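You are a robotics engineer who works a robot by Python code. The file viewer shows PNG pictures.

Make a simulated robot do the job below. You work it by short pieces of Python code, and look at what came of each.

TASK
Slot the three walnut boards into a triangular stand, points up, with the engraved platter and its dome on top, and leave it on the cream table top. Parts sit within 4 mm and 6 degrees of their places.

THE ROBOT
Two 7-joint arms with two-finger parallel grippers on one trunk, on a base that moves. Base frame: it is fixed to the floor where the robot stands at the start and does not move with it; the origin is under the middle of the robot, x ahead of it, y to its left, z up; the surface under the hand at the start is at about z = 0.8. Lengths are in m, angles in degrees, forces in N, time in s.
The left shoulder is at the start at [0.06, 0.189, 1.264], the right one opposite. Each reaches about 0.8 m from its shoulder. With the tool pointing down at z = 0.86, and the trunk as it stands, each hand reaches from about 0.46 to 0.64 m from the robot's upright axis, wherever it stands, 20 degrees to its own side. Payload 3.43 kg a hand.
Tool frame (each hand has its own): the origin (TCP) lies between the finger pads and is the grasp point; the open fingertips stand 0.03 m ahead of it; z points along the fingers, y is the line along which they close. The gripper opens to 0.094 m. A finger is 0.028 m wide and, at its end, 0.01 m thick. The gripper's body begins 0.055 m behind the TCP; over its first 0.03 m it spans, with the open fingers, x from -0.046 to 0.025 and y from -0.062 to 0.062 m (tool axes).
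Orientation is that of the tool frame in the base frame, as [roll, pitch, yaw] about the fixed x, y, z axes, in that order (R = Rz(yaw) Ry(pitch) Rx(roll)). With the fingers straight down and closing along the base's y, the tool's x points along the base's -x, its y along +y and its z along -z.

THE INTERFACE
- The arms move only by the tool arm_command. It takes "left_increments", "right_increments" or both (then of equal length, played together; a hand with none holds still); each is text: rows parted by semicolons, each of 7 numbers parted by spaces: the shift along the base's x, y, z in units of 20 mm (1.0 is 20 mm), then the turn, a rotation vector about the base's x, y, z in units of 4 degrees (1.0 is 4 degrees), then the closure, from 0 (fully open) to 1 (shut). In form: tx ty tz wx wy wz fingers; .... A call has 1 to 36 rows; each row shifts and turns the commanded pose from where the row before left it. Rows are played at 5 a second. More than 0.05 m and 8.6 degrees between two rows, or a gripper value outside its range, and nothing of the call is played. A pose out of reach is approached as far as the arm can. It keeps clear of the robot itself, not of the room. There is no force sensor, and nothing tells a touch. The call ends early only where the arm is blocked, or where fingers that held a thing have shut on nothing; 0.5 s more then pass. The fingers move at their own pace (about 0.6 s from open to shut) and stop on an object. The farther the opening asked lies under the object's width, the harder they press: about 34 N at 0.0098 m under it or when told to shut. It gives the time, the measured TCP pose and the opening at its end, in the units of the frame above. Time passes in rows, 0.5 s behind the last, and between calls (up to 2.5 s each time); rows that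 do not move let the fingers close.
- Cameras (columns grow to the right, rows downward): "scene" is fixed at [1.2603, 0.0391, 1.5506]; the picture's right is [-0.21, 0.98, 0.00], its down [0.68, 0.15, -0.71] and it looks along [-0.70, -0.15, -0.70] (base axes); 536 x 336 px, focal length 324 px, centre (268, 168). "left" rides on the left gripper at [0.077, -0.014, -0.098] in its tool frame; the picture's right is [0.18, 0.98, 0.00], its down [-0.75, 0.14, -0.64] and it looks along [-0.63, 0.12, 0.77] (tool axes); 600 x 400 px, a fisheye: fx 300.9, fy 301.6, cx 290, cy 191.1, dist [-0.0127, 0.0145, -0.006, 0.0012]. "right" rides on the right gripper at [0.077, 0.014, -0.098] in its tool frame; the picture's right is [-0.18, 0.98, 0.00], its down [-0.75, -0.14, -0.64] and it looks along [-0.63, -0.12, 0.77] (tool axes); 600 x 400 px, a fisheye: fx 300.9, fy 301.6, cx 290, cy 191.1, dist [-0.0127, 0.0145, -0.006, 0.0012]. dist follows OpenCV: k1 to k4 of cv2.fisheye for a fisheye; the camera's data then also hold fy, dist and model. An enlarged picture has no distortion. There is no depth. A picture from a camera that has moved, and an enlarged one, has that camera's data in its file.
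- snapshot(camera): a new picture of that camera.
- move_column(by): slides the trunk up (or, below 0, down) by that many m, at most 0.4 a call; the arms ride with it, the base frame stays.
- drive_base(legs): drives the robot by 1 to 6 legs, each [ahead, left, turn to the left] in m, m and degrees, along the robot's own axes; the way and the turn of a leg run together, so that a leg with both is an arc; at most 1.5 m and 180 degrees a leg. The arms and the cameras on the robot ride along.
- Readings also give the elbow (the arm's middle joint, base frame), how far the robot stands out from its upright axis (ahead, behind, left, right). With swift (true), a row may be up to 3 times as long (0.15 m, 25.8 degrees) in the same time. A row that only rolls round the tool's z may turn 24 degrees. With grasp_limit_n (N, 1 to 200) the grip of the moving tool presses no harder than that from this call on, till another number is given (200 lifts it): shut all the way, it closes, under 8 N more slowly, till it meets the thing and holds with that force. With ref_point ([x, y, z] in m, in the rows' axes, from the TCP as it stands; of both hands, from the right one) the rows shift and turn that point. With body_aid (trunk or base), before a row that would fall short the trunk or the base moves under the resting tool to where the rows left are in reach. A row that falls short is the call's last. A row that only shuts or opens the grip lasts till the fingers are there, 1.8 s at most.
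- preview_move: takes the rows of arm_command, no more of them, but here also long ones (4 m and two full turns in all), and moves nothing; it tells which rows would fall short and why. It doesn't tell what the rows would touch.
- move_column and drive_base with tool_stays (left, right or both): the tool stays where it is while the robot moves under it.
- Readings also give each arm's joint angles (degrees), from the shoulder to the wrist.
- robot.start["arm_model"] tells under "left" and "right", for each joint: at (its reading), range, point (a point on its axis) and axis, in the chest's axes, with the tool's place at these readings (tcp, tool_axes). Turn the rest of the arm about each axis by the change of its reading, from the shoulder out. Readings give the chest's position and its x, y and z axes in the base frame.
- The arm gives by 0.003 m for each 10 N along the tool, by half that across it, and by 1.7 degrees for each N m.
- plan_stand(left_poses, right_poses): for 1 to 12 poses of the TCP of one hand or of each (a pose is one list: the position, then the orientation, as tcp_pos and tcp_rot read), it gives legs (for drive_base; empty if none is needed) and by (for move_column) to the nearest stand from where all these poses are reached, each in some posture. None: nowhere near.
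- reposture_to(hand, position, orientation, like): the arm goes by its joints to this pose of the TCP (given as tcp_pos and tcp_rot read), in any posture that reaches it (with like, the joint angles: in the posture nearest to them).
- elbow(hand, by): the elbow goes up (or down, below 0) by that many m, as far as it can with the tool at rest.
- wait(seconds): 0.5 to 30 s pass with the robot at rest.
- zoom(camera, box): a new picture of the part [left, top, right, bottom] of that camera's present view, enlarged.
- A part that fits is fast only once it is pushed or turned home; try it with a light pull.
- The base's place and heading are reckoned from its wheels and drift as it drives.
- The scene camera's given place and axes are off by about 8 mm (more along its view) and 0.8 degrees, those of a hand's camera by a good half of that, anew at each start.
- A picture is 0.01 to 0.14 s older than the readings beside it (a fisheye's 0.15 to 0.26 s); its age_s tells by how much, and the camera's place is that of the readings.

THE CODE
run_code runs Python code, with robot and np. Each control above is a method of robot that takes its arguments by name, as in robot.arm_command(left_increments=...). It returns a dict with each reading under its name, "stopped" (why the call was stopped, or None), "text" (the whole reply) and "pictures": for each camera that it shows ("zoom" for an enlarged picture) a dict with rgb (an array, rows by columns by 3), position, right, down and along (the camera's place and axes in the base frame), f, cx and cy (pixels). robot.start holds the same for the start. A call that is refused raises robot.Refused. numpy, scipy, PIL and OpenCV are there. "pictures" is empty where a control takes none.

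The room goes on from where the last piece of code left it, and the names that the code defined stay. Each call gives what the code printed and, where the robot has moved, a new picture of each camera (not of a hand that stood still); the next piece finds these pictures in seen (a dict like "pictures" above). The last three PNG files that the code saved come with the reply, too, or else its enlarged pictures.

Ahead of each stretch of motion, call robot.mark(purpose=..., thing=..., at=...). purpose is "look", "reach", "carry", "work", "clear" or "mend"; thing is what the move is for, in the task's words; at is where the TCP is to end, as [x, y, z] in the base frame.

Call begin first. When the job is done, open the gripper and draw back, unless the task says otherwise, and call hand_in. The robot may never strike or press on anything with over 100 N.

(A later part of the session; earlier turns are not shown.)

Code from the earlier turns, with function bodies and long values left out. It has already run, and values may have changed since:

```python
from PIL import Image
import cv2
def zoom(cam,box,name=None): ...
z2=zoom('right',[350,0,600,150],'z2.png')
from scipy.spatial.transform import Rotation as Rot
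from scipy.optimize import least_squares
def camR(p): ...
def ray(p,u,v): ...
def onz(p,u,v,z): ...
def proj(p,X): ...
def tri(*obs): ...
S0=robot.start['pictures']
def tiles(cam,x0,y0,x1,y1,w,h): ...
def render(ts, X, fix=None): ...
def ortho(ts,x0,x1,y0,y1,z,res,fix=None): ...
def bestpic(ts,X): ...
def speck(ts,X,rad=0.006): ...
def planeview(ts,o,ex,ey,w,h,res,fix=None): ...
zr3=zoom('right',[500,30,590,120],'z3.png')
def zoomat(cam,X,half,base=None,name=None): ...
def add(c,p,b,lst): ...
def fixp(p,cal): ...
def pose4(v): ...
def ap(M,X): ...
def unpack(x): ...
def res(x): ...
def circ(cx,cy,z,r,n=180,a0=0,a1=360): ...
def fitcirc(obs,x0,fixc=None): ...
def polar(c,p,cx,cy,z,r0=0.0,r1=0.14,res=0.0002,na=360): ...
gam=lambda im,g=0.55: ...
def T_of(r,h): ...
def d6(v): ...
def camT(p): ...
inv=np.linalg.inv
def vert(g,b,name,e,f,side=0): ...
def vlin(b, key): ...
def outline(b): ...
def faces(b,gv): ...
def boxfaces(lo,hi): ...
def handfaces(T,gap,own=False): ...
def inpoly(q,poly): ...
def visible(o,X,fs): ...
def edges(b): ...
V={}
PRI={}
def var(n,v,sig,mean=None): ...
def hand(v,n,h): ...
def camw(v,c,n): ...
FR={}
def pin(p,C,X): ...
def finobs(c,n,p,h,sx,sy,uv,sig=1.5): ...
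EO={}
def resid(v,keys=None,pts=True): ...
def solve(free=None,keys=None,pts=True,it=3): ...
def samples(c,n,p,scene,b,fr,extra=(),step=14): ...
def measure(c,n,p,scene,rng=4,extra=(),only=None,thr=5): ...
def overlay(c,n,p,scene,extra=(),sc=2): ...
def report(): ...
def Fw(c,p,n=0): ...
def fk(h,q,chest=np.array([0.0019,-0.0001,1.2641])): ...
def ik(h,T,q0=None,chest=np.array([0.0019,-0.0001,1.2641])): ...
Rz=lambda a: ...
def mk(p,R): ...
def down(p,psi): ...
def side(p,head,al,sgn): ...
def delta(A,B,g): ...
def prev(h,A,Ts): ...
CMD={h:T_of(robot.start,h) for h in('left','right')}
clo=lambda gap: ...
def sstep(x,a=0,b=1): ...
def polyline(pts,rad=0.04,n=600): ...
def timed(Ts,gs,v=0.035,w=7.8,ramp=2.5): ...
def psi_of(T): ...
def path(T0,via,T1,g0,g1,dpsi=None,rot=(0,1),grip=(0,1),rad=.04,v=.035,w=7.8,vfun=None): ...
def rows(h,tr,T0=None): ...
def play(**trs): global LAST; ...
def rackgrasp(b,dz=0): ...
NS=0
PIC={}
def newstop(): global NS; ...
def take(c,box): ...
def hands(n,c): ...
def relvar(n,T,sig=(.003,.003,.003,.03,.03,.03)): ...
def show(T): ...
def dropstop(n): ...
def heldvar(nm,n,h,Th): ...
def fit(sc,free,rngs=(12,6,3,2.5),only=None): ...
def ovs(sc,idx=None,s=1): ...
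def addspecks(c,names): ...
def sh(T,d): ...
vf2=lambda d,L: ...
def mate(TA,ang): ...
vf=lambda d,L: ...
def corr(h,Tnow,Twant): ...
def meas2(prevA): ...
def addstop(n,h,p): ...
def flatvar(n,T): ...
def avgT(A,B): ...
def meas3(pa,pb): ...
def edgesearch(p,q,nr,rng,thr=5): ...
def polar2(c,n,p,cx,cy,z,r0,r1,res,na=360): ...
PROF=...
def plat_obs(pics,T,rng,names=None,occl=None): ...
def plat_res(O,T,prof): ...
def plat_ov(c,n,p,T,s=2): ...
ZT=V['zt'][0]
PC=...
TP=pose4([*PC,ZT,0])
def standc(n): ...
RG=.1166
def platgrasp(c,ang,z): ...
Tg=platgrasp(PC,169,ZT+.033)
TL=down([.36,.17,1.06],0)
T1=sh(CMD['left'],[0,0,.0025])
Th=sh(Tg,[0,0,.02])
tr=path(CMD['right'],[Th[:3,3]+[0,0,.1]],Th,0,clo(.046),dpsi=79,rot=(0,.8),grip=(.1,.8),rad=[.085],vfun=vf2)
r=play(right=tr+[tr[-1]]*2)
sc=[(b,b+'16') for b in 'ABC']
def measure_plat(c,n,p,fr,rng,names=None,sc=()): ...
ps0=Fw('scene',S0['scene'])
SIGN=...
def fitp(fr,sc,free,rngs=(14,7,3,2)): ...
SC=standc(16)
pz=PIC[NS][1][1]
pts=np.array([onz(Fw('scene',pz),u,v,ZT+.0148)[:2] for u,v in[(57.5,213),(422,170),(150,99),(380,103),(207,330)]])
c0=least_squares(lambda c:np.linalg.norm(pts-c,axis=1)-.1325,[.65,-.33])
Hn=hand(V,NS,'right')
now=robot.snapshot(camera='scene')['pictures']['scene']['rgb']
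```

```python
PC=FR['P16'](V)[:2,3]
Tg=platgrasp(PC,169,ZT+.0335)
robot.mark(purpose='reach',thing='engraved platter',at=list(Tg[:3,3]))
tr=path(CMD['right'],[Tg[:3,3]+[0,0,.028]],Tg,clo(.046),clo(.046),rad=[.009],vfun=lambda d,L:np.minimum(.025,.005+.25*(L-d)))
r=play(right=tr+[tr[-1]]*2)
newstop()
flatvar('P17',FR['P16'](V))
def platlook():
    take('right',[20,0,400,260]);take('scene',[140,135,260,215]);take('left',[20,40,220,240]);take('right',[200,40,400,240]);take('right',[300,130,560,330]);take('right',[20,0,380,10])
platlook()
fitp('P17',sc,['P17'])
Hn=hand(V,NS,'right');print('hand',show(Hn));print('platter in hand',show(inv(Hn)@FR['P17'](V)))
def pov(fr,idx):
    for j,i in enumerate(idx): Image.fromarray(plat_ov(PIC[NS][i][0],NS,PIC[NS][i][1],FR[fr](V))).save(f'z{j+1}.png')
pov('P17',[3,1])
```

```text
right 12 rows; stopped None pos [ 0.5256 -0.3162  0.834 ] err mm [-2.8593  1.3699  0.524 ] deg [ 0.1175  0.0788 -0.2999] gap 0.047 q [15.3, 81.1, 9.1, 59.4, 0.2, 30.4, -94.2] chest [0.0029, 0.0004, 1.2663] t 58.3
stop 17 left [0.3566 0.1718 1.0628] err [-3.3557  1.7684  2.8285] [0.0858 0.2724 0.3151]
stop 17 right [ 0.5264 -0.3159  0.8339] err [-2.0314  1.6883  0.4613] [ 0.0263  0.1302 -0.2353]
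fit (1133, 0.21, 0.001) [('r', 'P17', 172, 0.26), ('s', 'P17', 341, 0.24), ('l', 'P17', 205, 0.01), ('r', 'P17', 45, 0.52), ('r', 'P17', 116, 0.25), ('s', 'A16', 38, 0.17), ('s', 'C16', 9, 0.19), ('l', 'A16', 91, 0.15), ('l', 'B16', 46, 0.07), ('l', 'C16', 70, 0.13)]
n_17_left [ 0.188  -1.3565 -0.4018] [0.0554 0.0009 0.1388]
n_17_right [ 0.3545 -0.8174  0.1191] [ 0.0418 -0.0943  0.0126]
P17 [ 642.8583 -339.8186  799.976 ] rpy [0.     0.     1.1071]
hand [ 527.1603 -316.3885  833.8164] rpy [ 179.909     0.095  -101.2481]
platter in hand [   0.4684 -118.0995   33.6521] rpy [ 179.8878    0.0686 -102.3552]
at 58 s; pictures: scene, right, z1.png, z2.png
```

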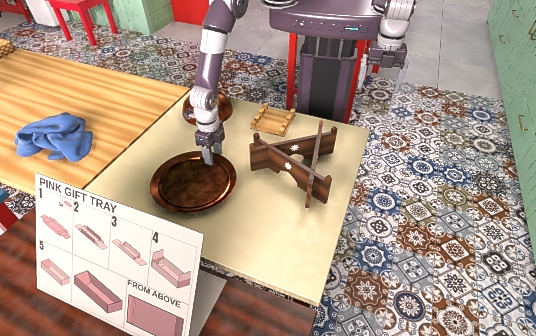

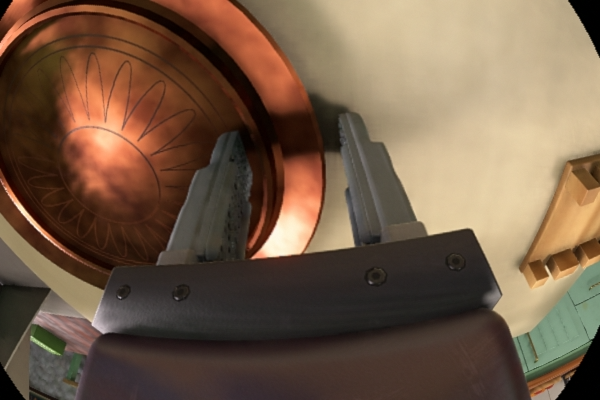

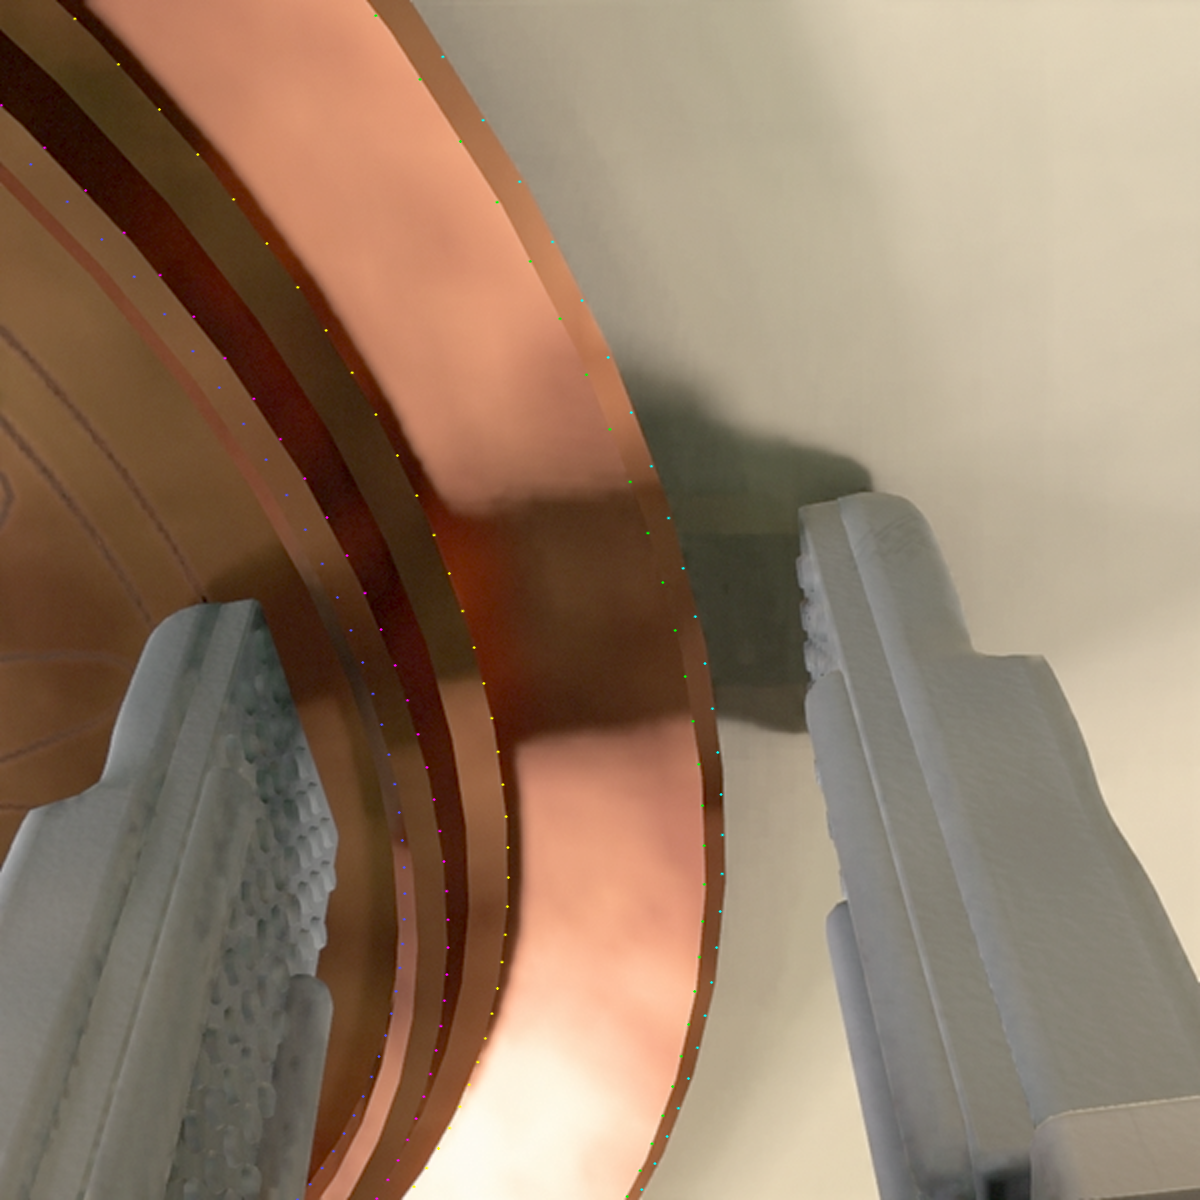

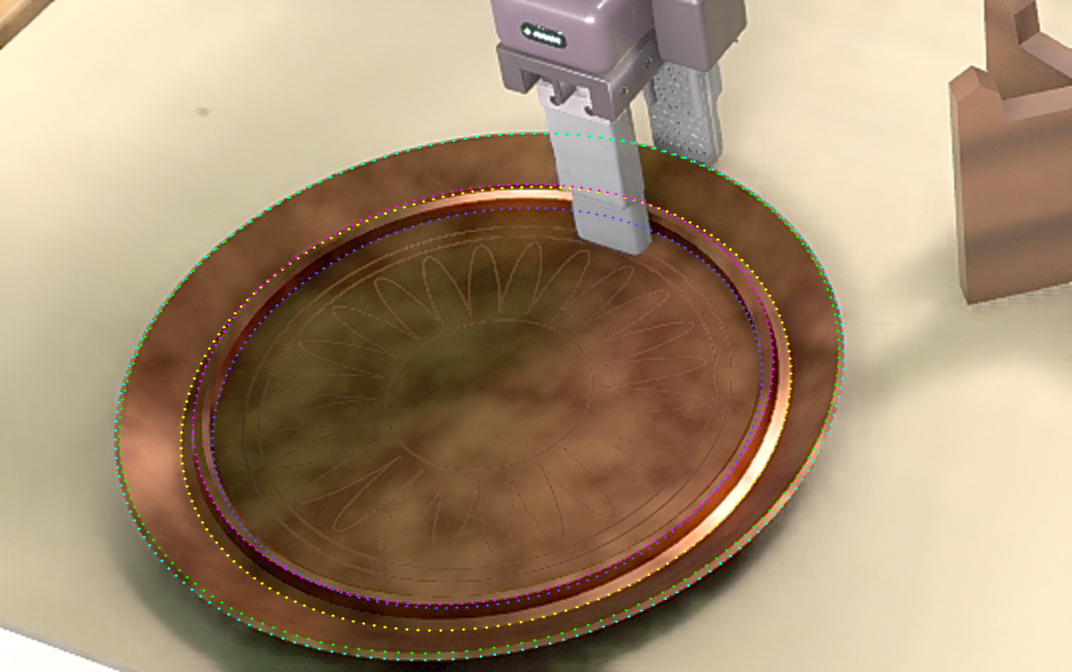

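```python
T1=sh(CMD['right'],[.0012,-.0003,-.0012])
r=play(right=[(T1,clo(.039)),(T1,1.)])
print(r['right_finger_gap'])
assert .027<r['right_finger_gap']<.037
robot.mark(purpose='carry',thing='engraved platter',at=list(platgrasp(SC,190,ZT+.123)[:3,3]))
r=play(right=[(sh(T1,[0,0,d]),1.) for d in(.002,.005,.01,.015,.019,.021,.021)])
newstop()
HP=inv(Hn)@FR['P17'](V);HP[:3,3]=[0,-.1166,.033]
def heldplat(nm,H):
    heldvar(nm,NS,'right',H);PRI[nm][1][:]=[.005,.005,.01,.1,.1,1e-4]
heldplat('P18',HP);platlook()
fitp('P18',sc,['P18'])
Hn=hand(V,NS,'right');print('hand',show(Hn));print('platter in hand',show(inv(Hn)@FR['P18'](V)))
pov('P18',[3,1,0])
```

```text
right 2 rows; stopped None pos [ 0.528  -0.3173  0.8333] err mm [-1.6593  0.5699  1.024 ] deg [ 0.2155  0.0598 -0.0998] gap 0.0323 q [15.3, 81.7, 8.8, 58.7, 0.3, 30.9, -94.5] chest [0.0017, 0.0004, 1.2663] t 59.0
0.0323
right 7 rows; stopped None pos [ 0.5285 -0.3177  0.8535] err mm [-1.1593  0.1699  0.224 ] deg [0.2726 0.3545 0.0007] gap 0.032 q [15.3, 77.6, 9.4, 61.8, 0.2, 31.5, -94.4] chest [0.0035, -0.0013, 1.2663] t 60.5
stop 18 left [0.3567 0.1716 1.0628] err [-3.2716  1.5892  2.8194] [0.0969 0.2814 0.3165]
stop 18 right [ 0.5282 -0.316   0.855 ] err [-1.4672  1.8239  1.7465] [ 0.1343  0.4299 -0.1373]
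fit (803, 0.51, 0.002) [('r', 'P18', 87, 1.02), ('s', 'P18', 251, 0.85), ('l', 'P18', 137, 0.86), ('r', 'P18', 15, 1.48), ('r', 'P18', 63, 0.83), ('s', 'A16', 38, 0.18), ('s', 'C16', 9, 0.2), ('l', 'A16', 90, 0.16), ('l', 'B16', 45, 0.05), ('l', 'C16', 68, 0.12)]
n_18_left [ 0.2156 -1.3113 -0.4369] [0.0621 0.0085 0.1393]
n_18_right [ 1.3964 -0.3232 -0.3389] [ 0.0999 -0.1482  0.0334]
P18 [ 642.2437 -337.519   823.7352] rpy [-2.1151 -0.709   1.2003]
hand [ 528.242  -317.4793  855.3577] rpy [ 179.6521    0.1973 -101.172 ]
platter in hand [  -2.3195 -115.9141   30.9274] rpy [ 177.6176    1.0065 -102.3756]
at 61 s; pictures: scene, right, z1.png, z2.png, z3.png
```

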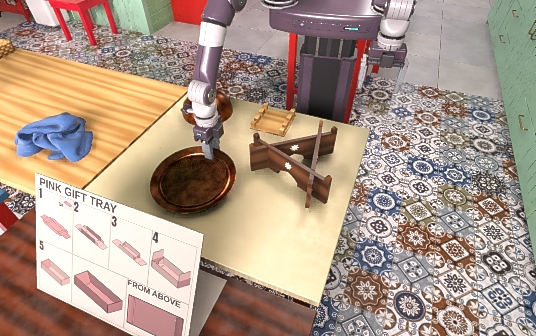

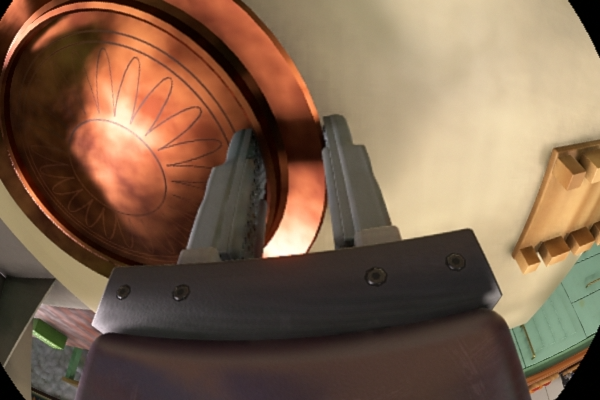

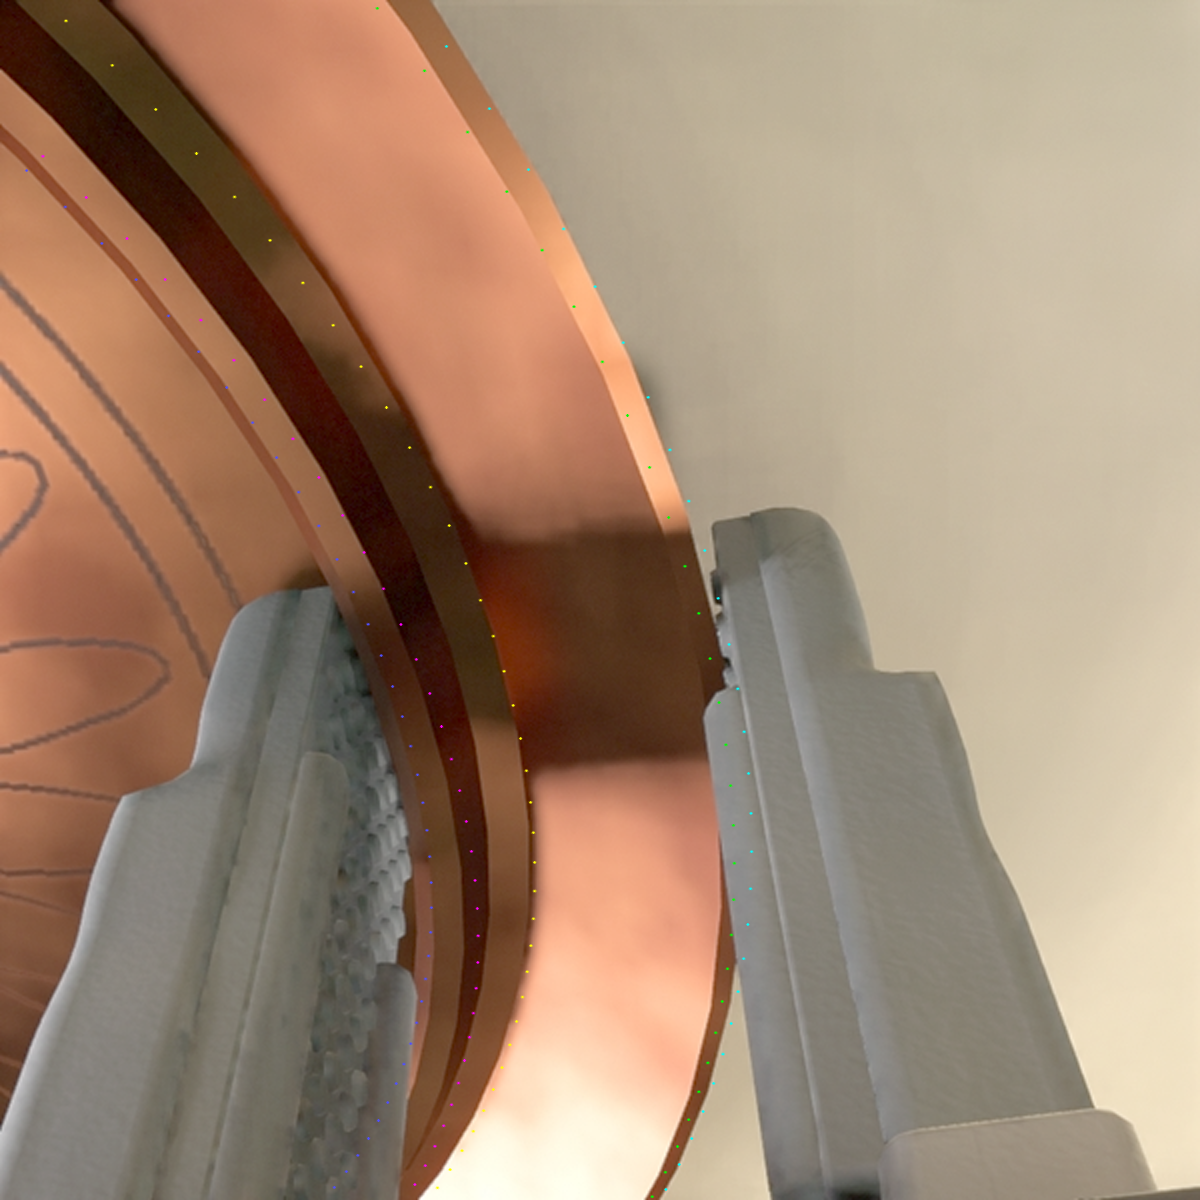

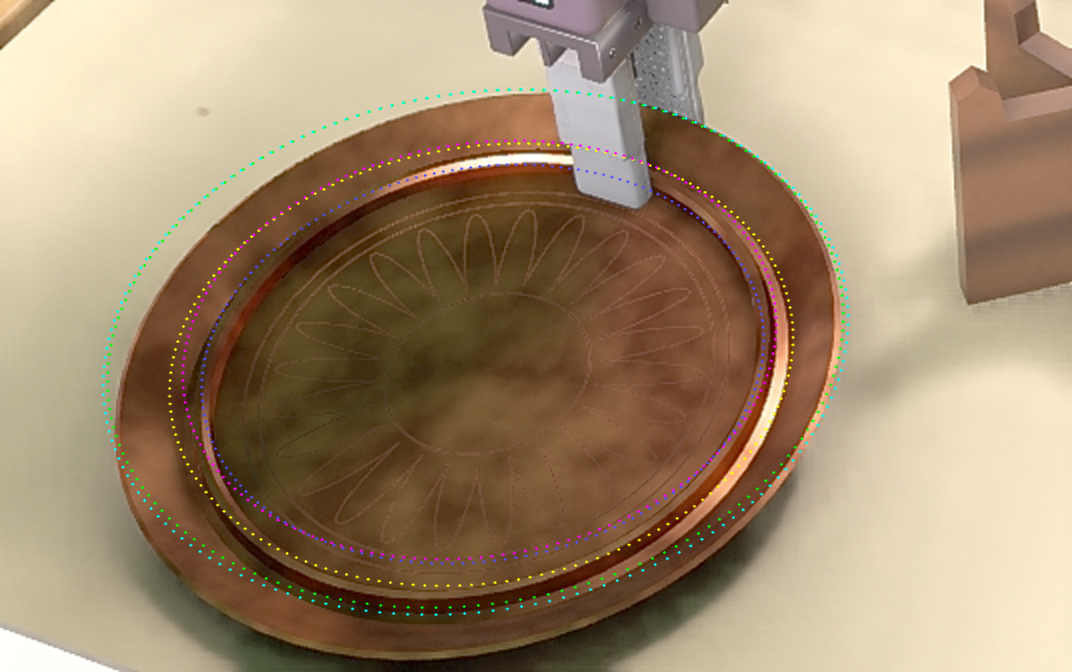

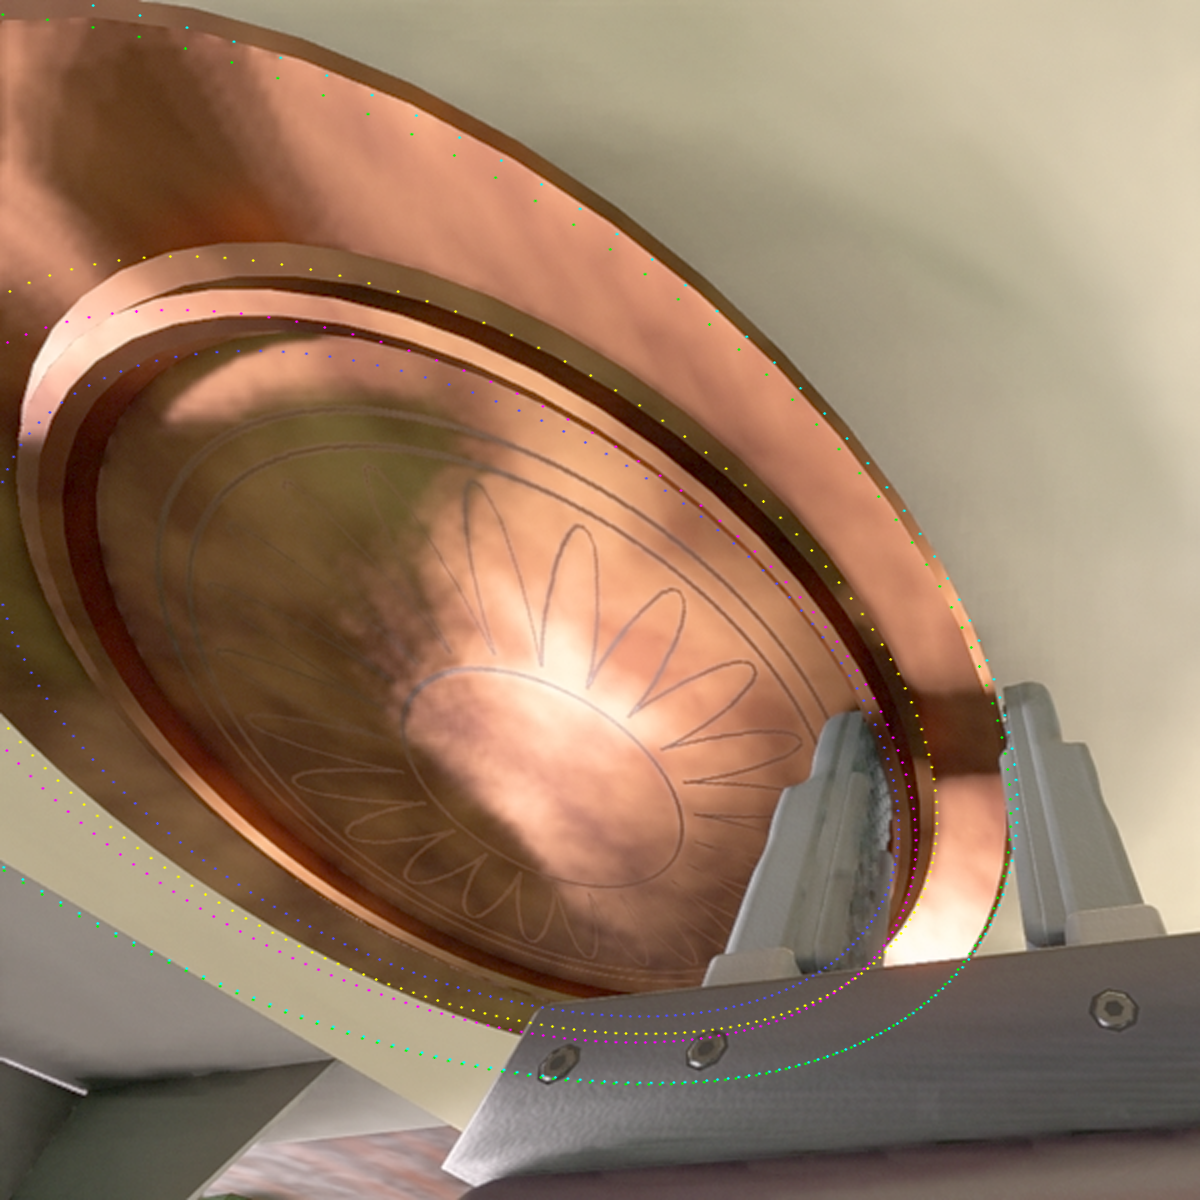

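```python
def rotabout(p,axis,deg):
    R=Rot.from_rotvec(np.array(axis)*np.radians(deg)).as_matrix();return mk(np.array(p)-R@p,R)
u=Rz(169)[:,0]
Tt=rotabout(np.r_[PC,ZT]-.112*u,np.cross(u,[0,0,1]),5.4)@FR['P17'](V)
V['n_18_right'][:]=0
heldplat('P18',inv(hand(V,NS,'right'))@Tt)
fitp('P18',sc,['P18'],(14,14,7,3,2))
Hn=hand(V,NS,'right');print('hand',show(Hn));Hh=inv(Hn)@FR['P18'](V);print('platter in hand',show(Hh))
for k in PROF: print(k,ap(Hh,np.r_[PROF[k][0]*Rz(168)[:2,0],PROF[k][1]])*1000)
pov('P18',[3,1,0])
```

```text
fit (1213, 0.25, 0.002) [('r', 'P18', 205, 0.24), ('s', 'P18', 341, 0.26), ('l', 'P18', 209, 0.25), ('r', 'P18', 51, 0.56), ('r', 'P18', 155, 0.27), ('s', 'A16', 38, 0.18), ('s', 'C16', 9, 0.2), ('l', 'A16', 90, 0.17), ('l', 'B16', 46, 0.13), ('l', 'C16', 69, 0.14)]
n_18_left [ 0.023  -1.1905 -0.1703] [0.1152 0.0232 0.159 ]
n_18_right [ 0.9266 -0.8072  2.3181] [-0.1792  0.0168  0.0249]
P18 [ 641.2267 -339.4884  810.0761] rpy [1.6971 4.8913 1.1227]
hand [ 528.7878 -317.1056  852.6974] rpy [ 179.373     0.0322 -101.1623]
platter in hand [   0.2163 -115.1045   41.3641] rpy [-178.4682   -4.2855 -102.2716]
rib [  0.6613 -14.3935  30.9155]
rit [  0.7218 -14.83    25.041 ]
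rot [  0.7673 -10.1164  22.2111]
rob [ 0.712  -7.9464 28.141 ]
rin [ 0.7209 -3.6682 28.6438]
top [ 0.9218 14.2174 15.2271]
out [ 0.9144 16.127  16.5251]
at 61 s; pictures: z1.png, z2.png, z3.png
```

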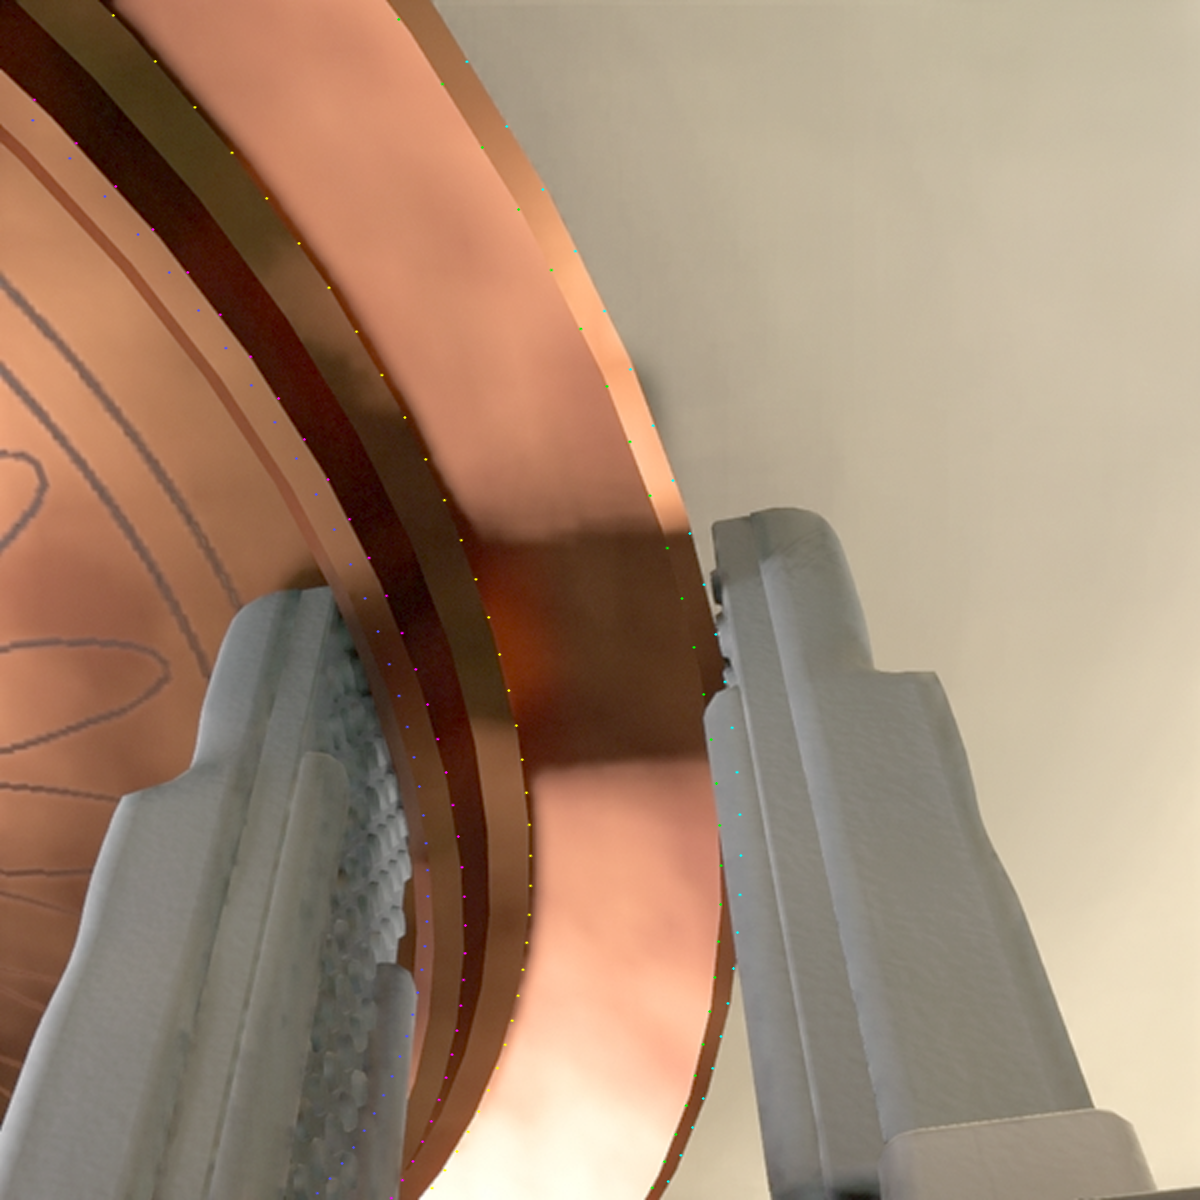

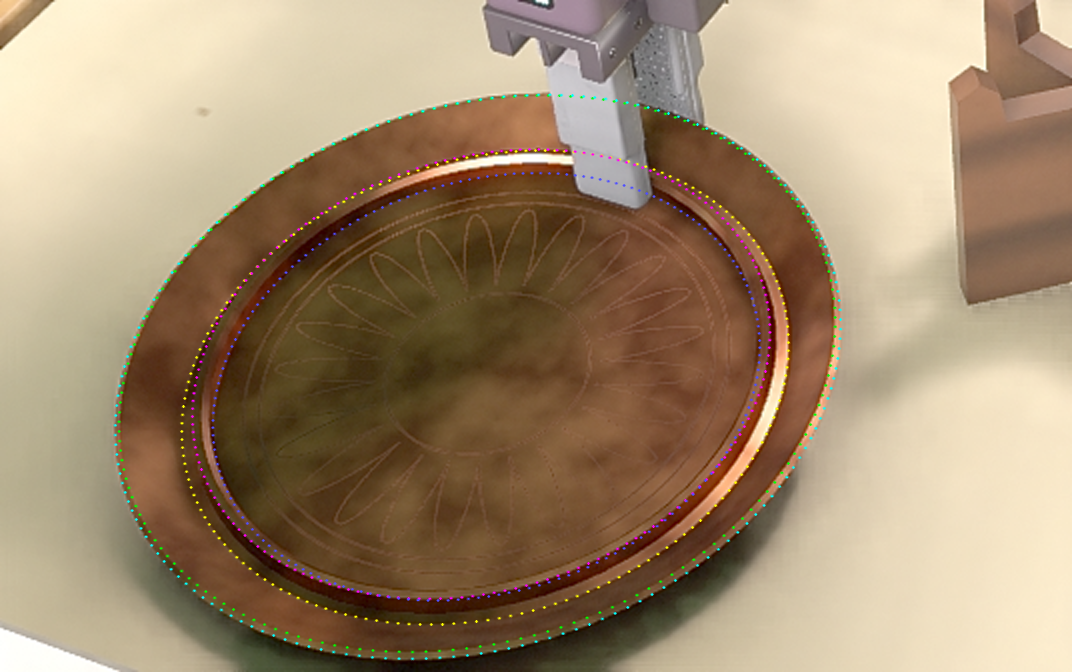

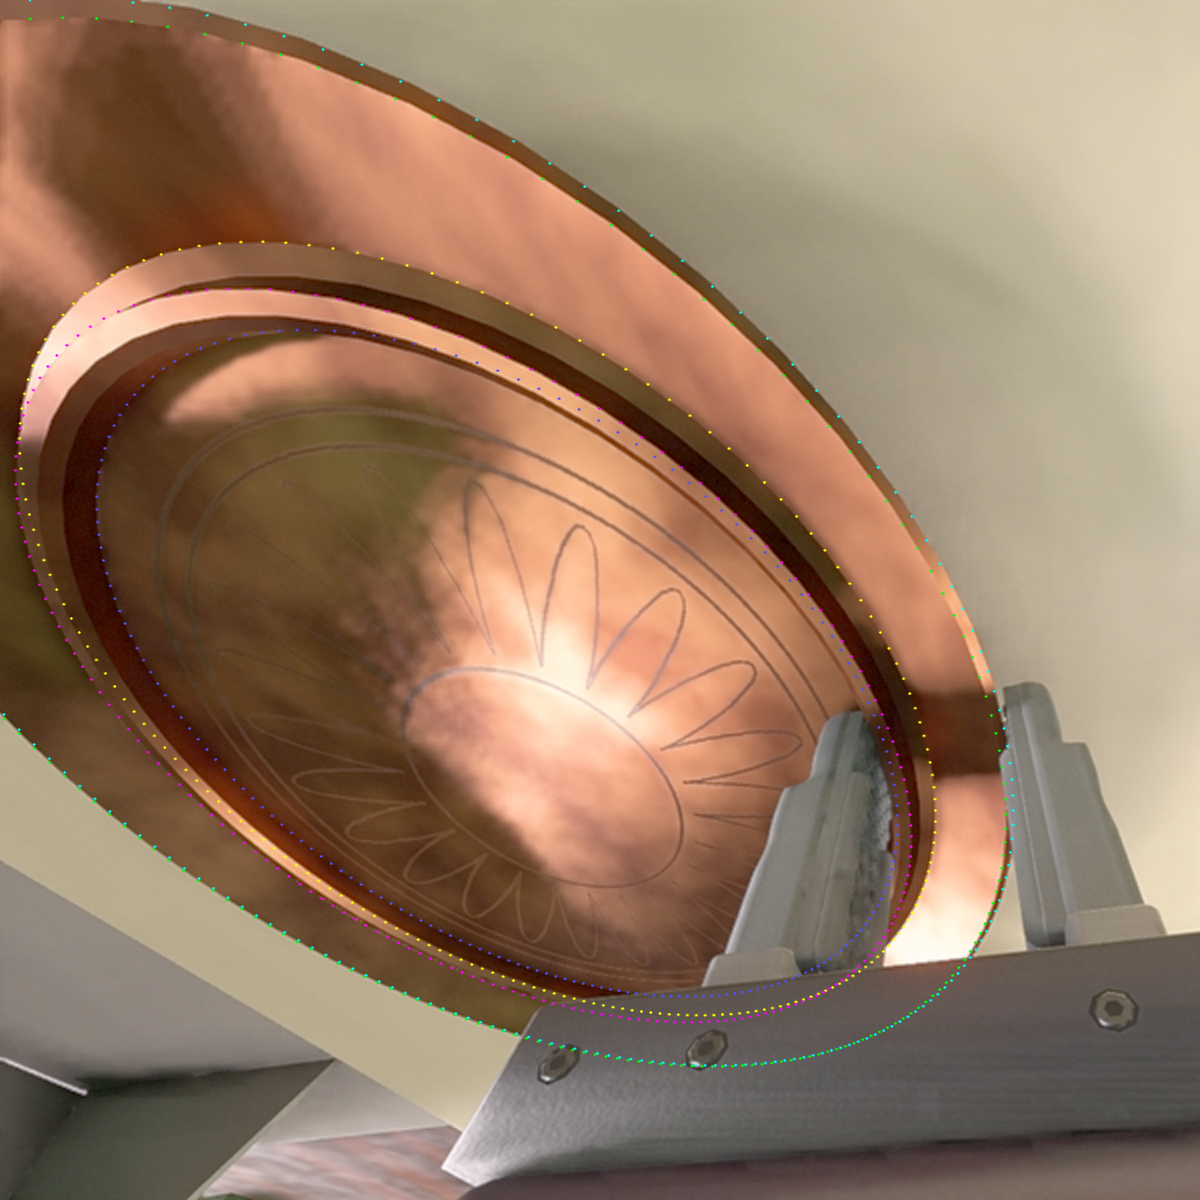

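```python
q=zoom('scene',[130,0,400,150]);im=cv2.resize(q['rgb'],None,fx=3,fy=3,interpolation=cv2.INTER_CUBIC);C=camw(V,'scene',0)
for dy,col in((0,(0,255,0)),(-.1,(255,255,0))):
  for z in(0,.25):
    uv=pin(q,C,np.array([[.23,.28+dy,z],[.23,-.28+dy,z],[-.23,-.28+dy,z],[-.23,.28+dy,z]]))*3;cv2.polylines(im,[uv.astype(np.int32)],True,col,2)
Image.fromarray(im).save('z1.png')
Image.fromarray(ortho([Fw('right',z2),Fw('right',zr3)],-.8,.3,-.7,.7,0.0,.002)).save('z2.png')
ch=np.array([0.0019,-0.1,1.2641]);C2=np.array([.51,-.35])
def pg(h,c,z): 
    a={'left':121,'right':297}[h];return down([*(np.array(c[:2])+RG*Rz(a)[:2,0]),z],a-90 if h=='left' else a+90)
for h in('left','right'):
    for c,z in((C2,.833),(C2,.98),(SC,.98),(SC,.923)): print(h,pg(h,c,z)[:3,3],ik(h,pg(h,c,z),[0,60,15,70,0,35,0],ch))
for T in(down([.2692,-.4314,.925],27),down([.2692,-.4314,1.06],27),down([*SC[:2],1.06],27),down([*SC[:2],1.02],27)): print(T[:3,3],ik('right',T,[0,60,15,70,0,35,0],ch))
print(robot.plan_stand(left_poses=[[*pg('left',C2,.833)[:3,3],*Rot.from_matrix(pg('left',C2,.833)[:3,:3]).as_euler('xyz',degrees=True)]],right_poses=[[*pg('right',c,z)[:3,3],*Rot.from_matrix(pg('right',c,z)[:3,:3]).as_euler('xyz',degrees=True)] for c,z in((C2,.833),(SC,.97))])['text'])
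print('rack corners',onz(Fw('scene',PIC[5][1][1]),37,76,ZT),onz(Fw('scene',PIC[5][1][1]),216,120,ZT))
```

```text
left [ 0.4499 -0.2501  0.833 ] (array([-41.,  89.,   6.,  45.,  -0.,  41.,  72.]), 0.0)
left [ 0.4499 -0.2501  0.98  ] (array([-41.,  63.,  10.,  63.,  -0.,  45.,  72.]), 0.0)
left [0.4614 0.0701 0.98  ] (array([-3., 42., 23., 92., -0., 23., 34.]), 0.0)
left [0.4614 0.0701 0.923 ] (array([-3., 50., 25., 87., -0., 18., 34.]), 0.0)
right [ 0.5629 -0.4539  0.833 ] (array([ 18.,  94.,   2.,  39.,   0.,  45., -45.]), 0.0)
right [ 0.5629 -0.4539  0.98  ] (array([ 18.,  66.,   8.,  59.,   0.,  47., -45.]), 0.0)
right [ 0.5744 -0.1338  0.98  ] (array([-17.,  68.,   7.,  57.,   0.,  49., -10.]), 0.0)
right [ 0.5744 -0.1338  0.923 ] (array([-17.,  76.,   6.,  51.,   0.,  47., -10.]), 0.0)
[ 0.2692 -0.4314  0.925 ] (array([ 35.,  35.,  40., 112.,  -0.,  -7., -61.]), 0.0)
[ 0.2692 -0.4314  1.06  ] (array([ 35.,  13.,  26., 129.,   0.,  12., -62.]), 0.0)
[ 0.5215 -0.0299  1.06  ] (array([-29.,  56.,   6.,  64.,   0.,  54.,   2.]), 0.0)
[ 0.5215 -0.0299  1.02  ] (array([-29.,  60.,   8.,  62.,   0.,  50.,   2.]), 0.0)
legs: [[0.15, -0.15, 0.0]]
by: 0.0
rack corners [ 0.3398 -0.2398  0.8   ] [ 0.3607 -0.1062  0.8   ]
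at 61 s; pictures: scene, z1.png, z2.png
```

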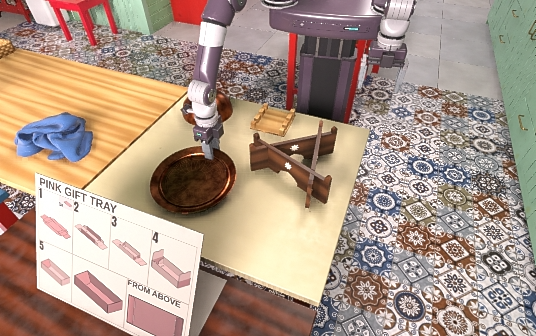

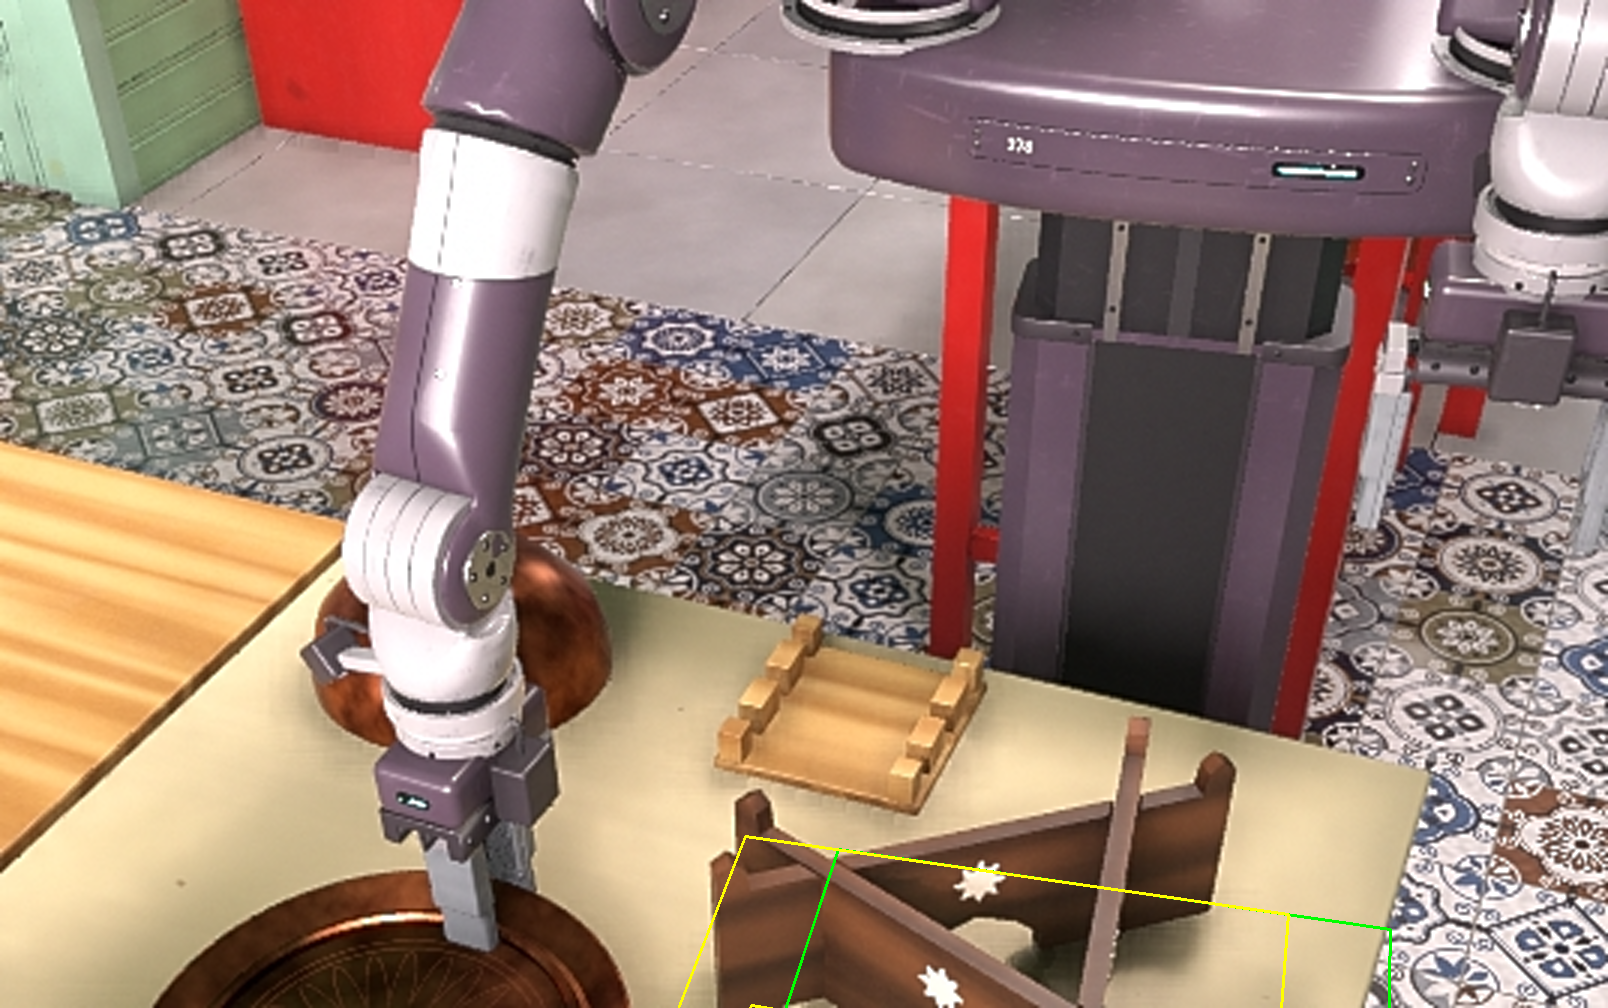

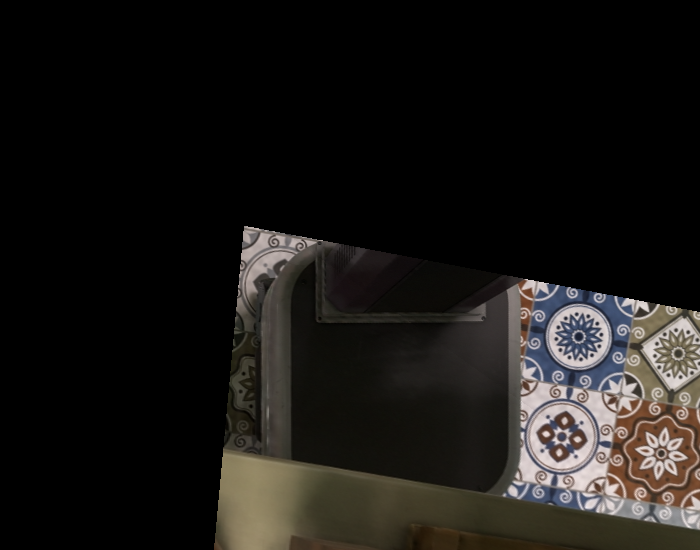

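```python
T0=CMD['right'];d=np.r_[C2-PC,0]
T2=sh(T1,d+[0,0,.0005])
robot.mark(purpose='mend',thing='engraved platter',at=list(T2[:3,3]))
tr=path(T0,[T1[:3,3]+d*.2+[0,0,.006],T2[:3,3]-d*.1+[0,0,.004]],T2,1,1,rad=[.02,.01],v=.016)
r=play(right=tr+[tr[-1]])
newstop()
heldplat('P19',inv(hand(V,NS,'right'))@pose4([*C2,ZT,0]))
take('right',[20,0,400,260]);take('scene',[155,110,275,190]);take('left',[0,20,200,220]);take('right',[200,40,400,240]);take('right',[20,0,380,10]);take('scene',[238,112,345,205])
fitp('P19',sc,['P19'],(14,14,7,3,2))
Hn=hand(V,NS,'right');print('hand',show(Hn));Hh=inv(Hn)@FR['P19'](V);print('platter in hand',show(Hh))
pov('P19',[0,1])
```

```text
right 12 rows; stopped None pos [ 0.3974 -0.3259  0.8338] err mm [0.6577 2.1517 1.024 ] deg [-0.0728 -0.9026  0.0992] gap 0.032 q [22.4, 63.1, 26.2, 85.9, 4.7, 3.8, -106.1] chest [0.0024, 0.0003, 1.2663] t 63.0
stop 19 left [0.3567 0.1718 1.0628] err [-3.2706  1.777   2.8182] [0.0872 0.2804 0.3197]
stop 19 right [ 0.3965 -0.325   0.8332] err [-0.2006  3.069   0.4148] [-0.1942 -1.0675  0.1   ]
fit (1393, 0.22, 0.001) [('r', 'P19', 95, 1.02), ('s', 'P19', 341, 0.23), ('l', 'P19', 262, 0.13), ('r', 'P19', 12, 0.9), ('r', 'P19', 62, 0.77), ('s', 'P19', 119, 0.22), ('s', 'A16', 52, 0.19), ('s', 'C16', 39, 0.2), ('l', 'A16', 61, 0.2), ('l', 'B16', 24, 0.15), ('l', 'C16', 34, 0.17), ('s', 'A16', 115, 0.17), ('s', 'B16', 83, 0.31), ('s', 'C16', 94, 0.19)]
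n_19_left [ 0.9073 -1.1061 -0.4453] [ 0.0787 -0.0683  0.1414]
n_19_right [ 2.7255 -0.7856  2.1503] [0.2046 0.0706 0.0797]
P19 [ 512.7201 -348.0909  801.5949] rpy [ 0.1971  0.3232 -0.0805]
hand [ 396.8376 -327.8148  831.0552] rpy [-178.7103   -0.0569 -100.9811]
platter in hand [  -2.1982 -116.9302   32.098 ] rpy [-179.503    -1.5789 -100.9049]
at 63 s; pictures: scene, right, z1.png, z2.png
```

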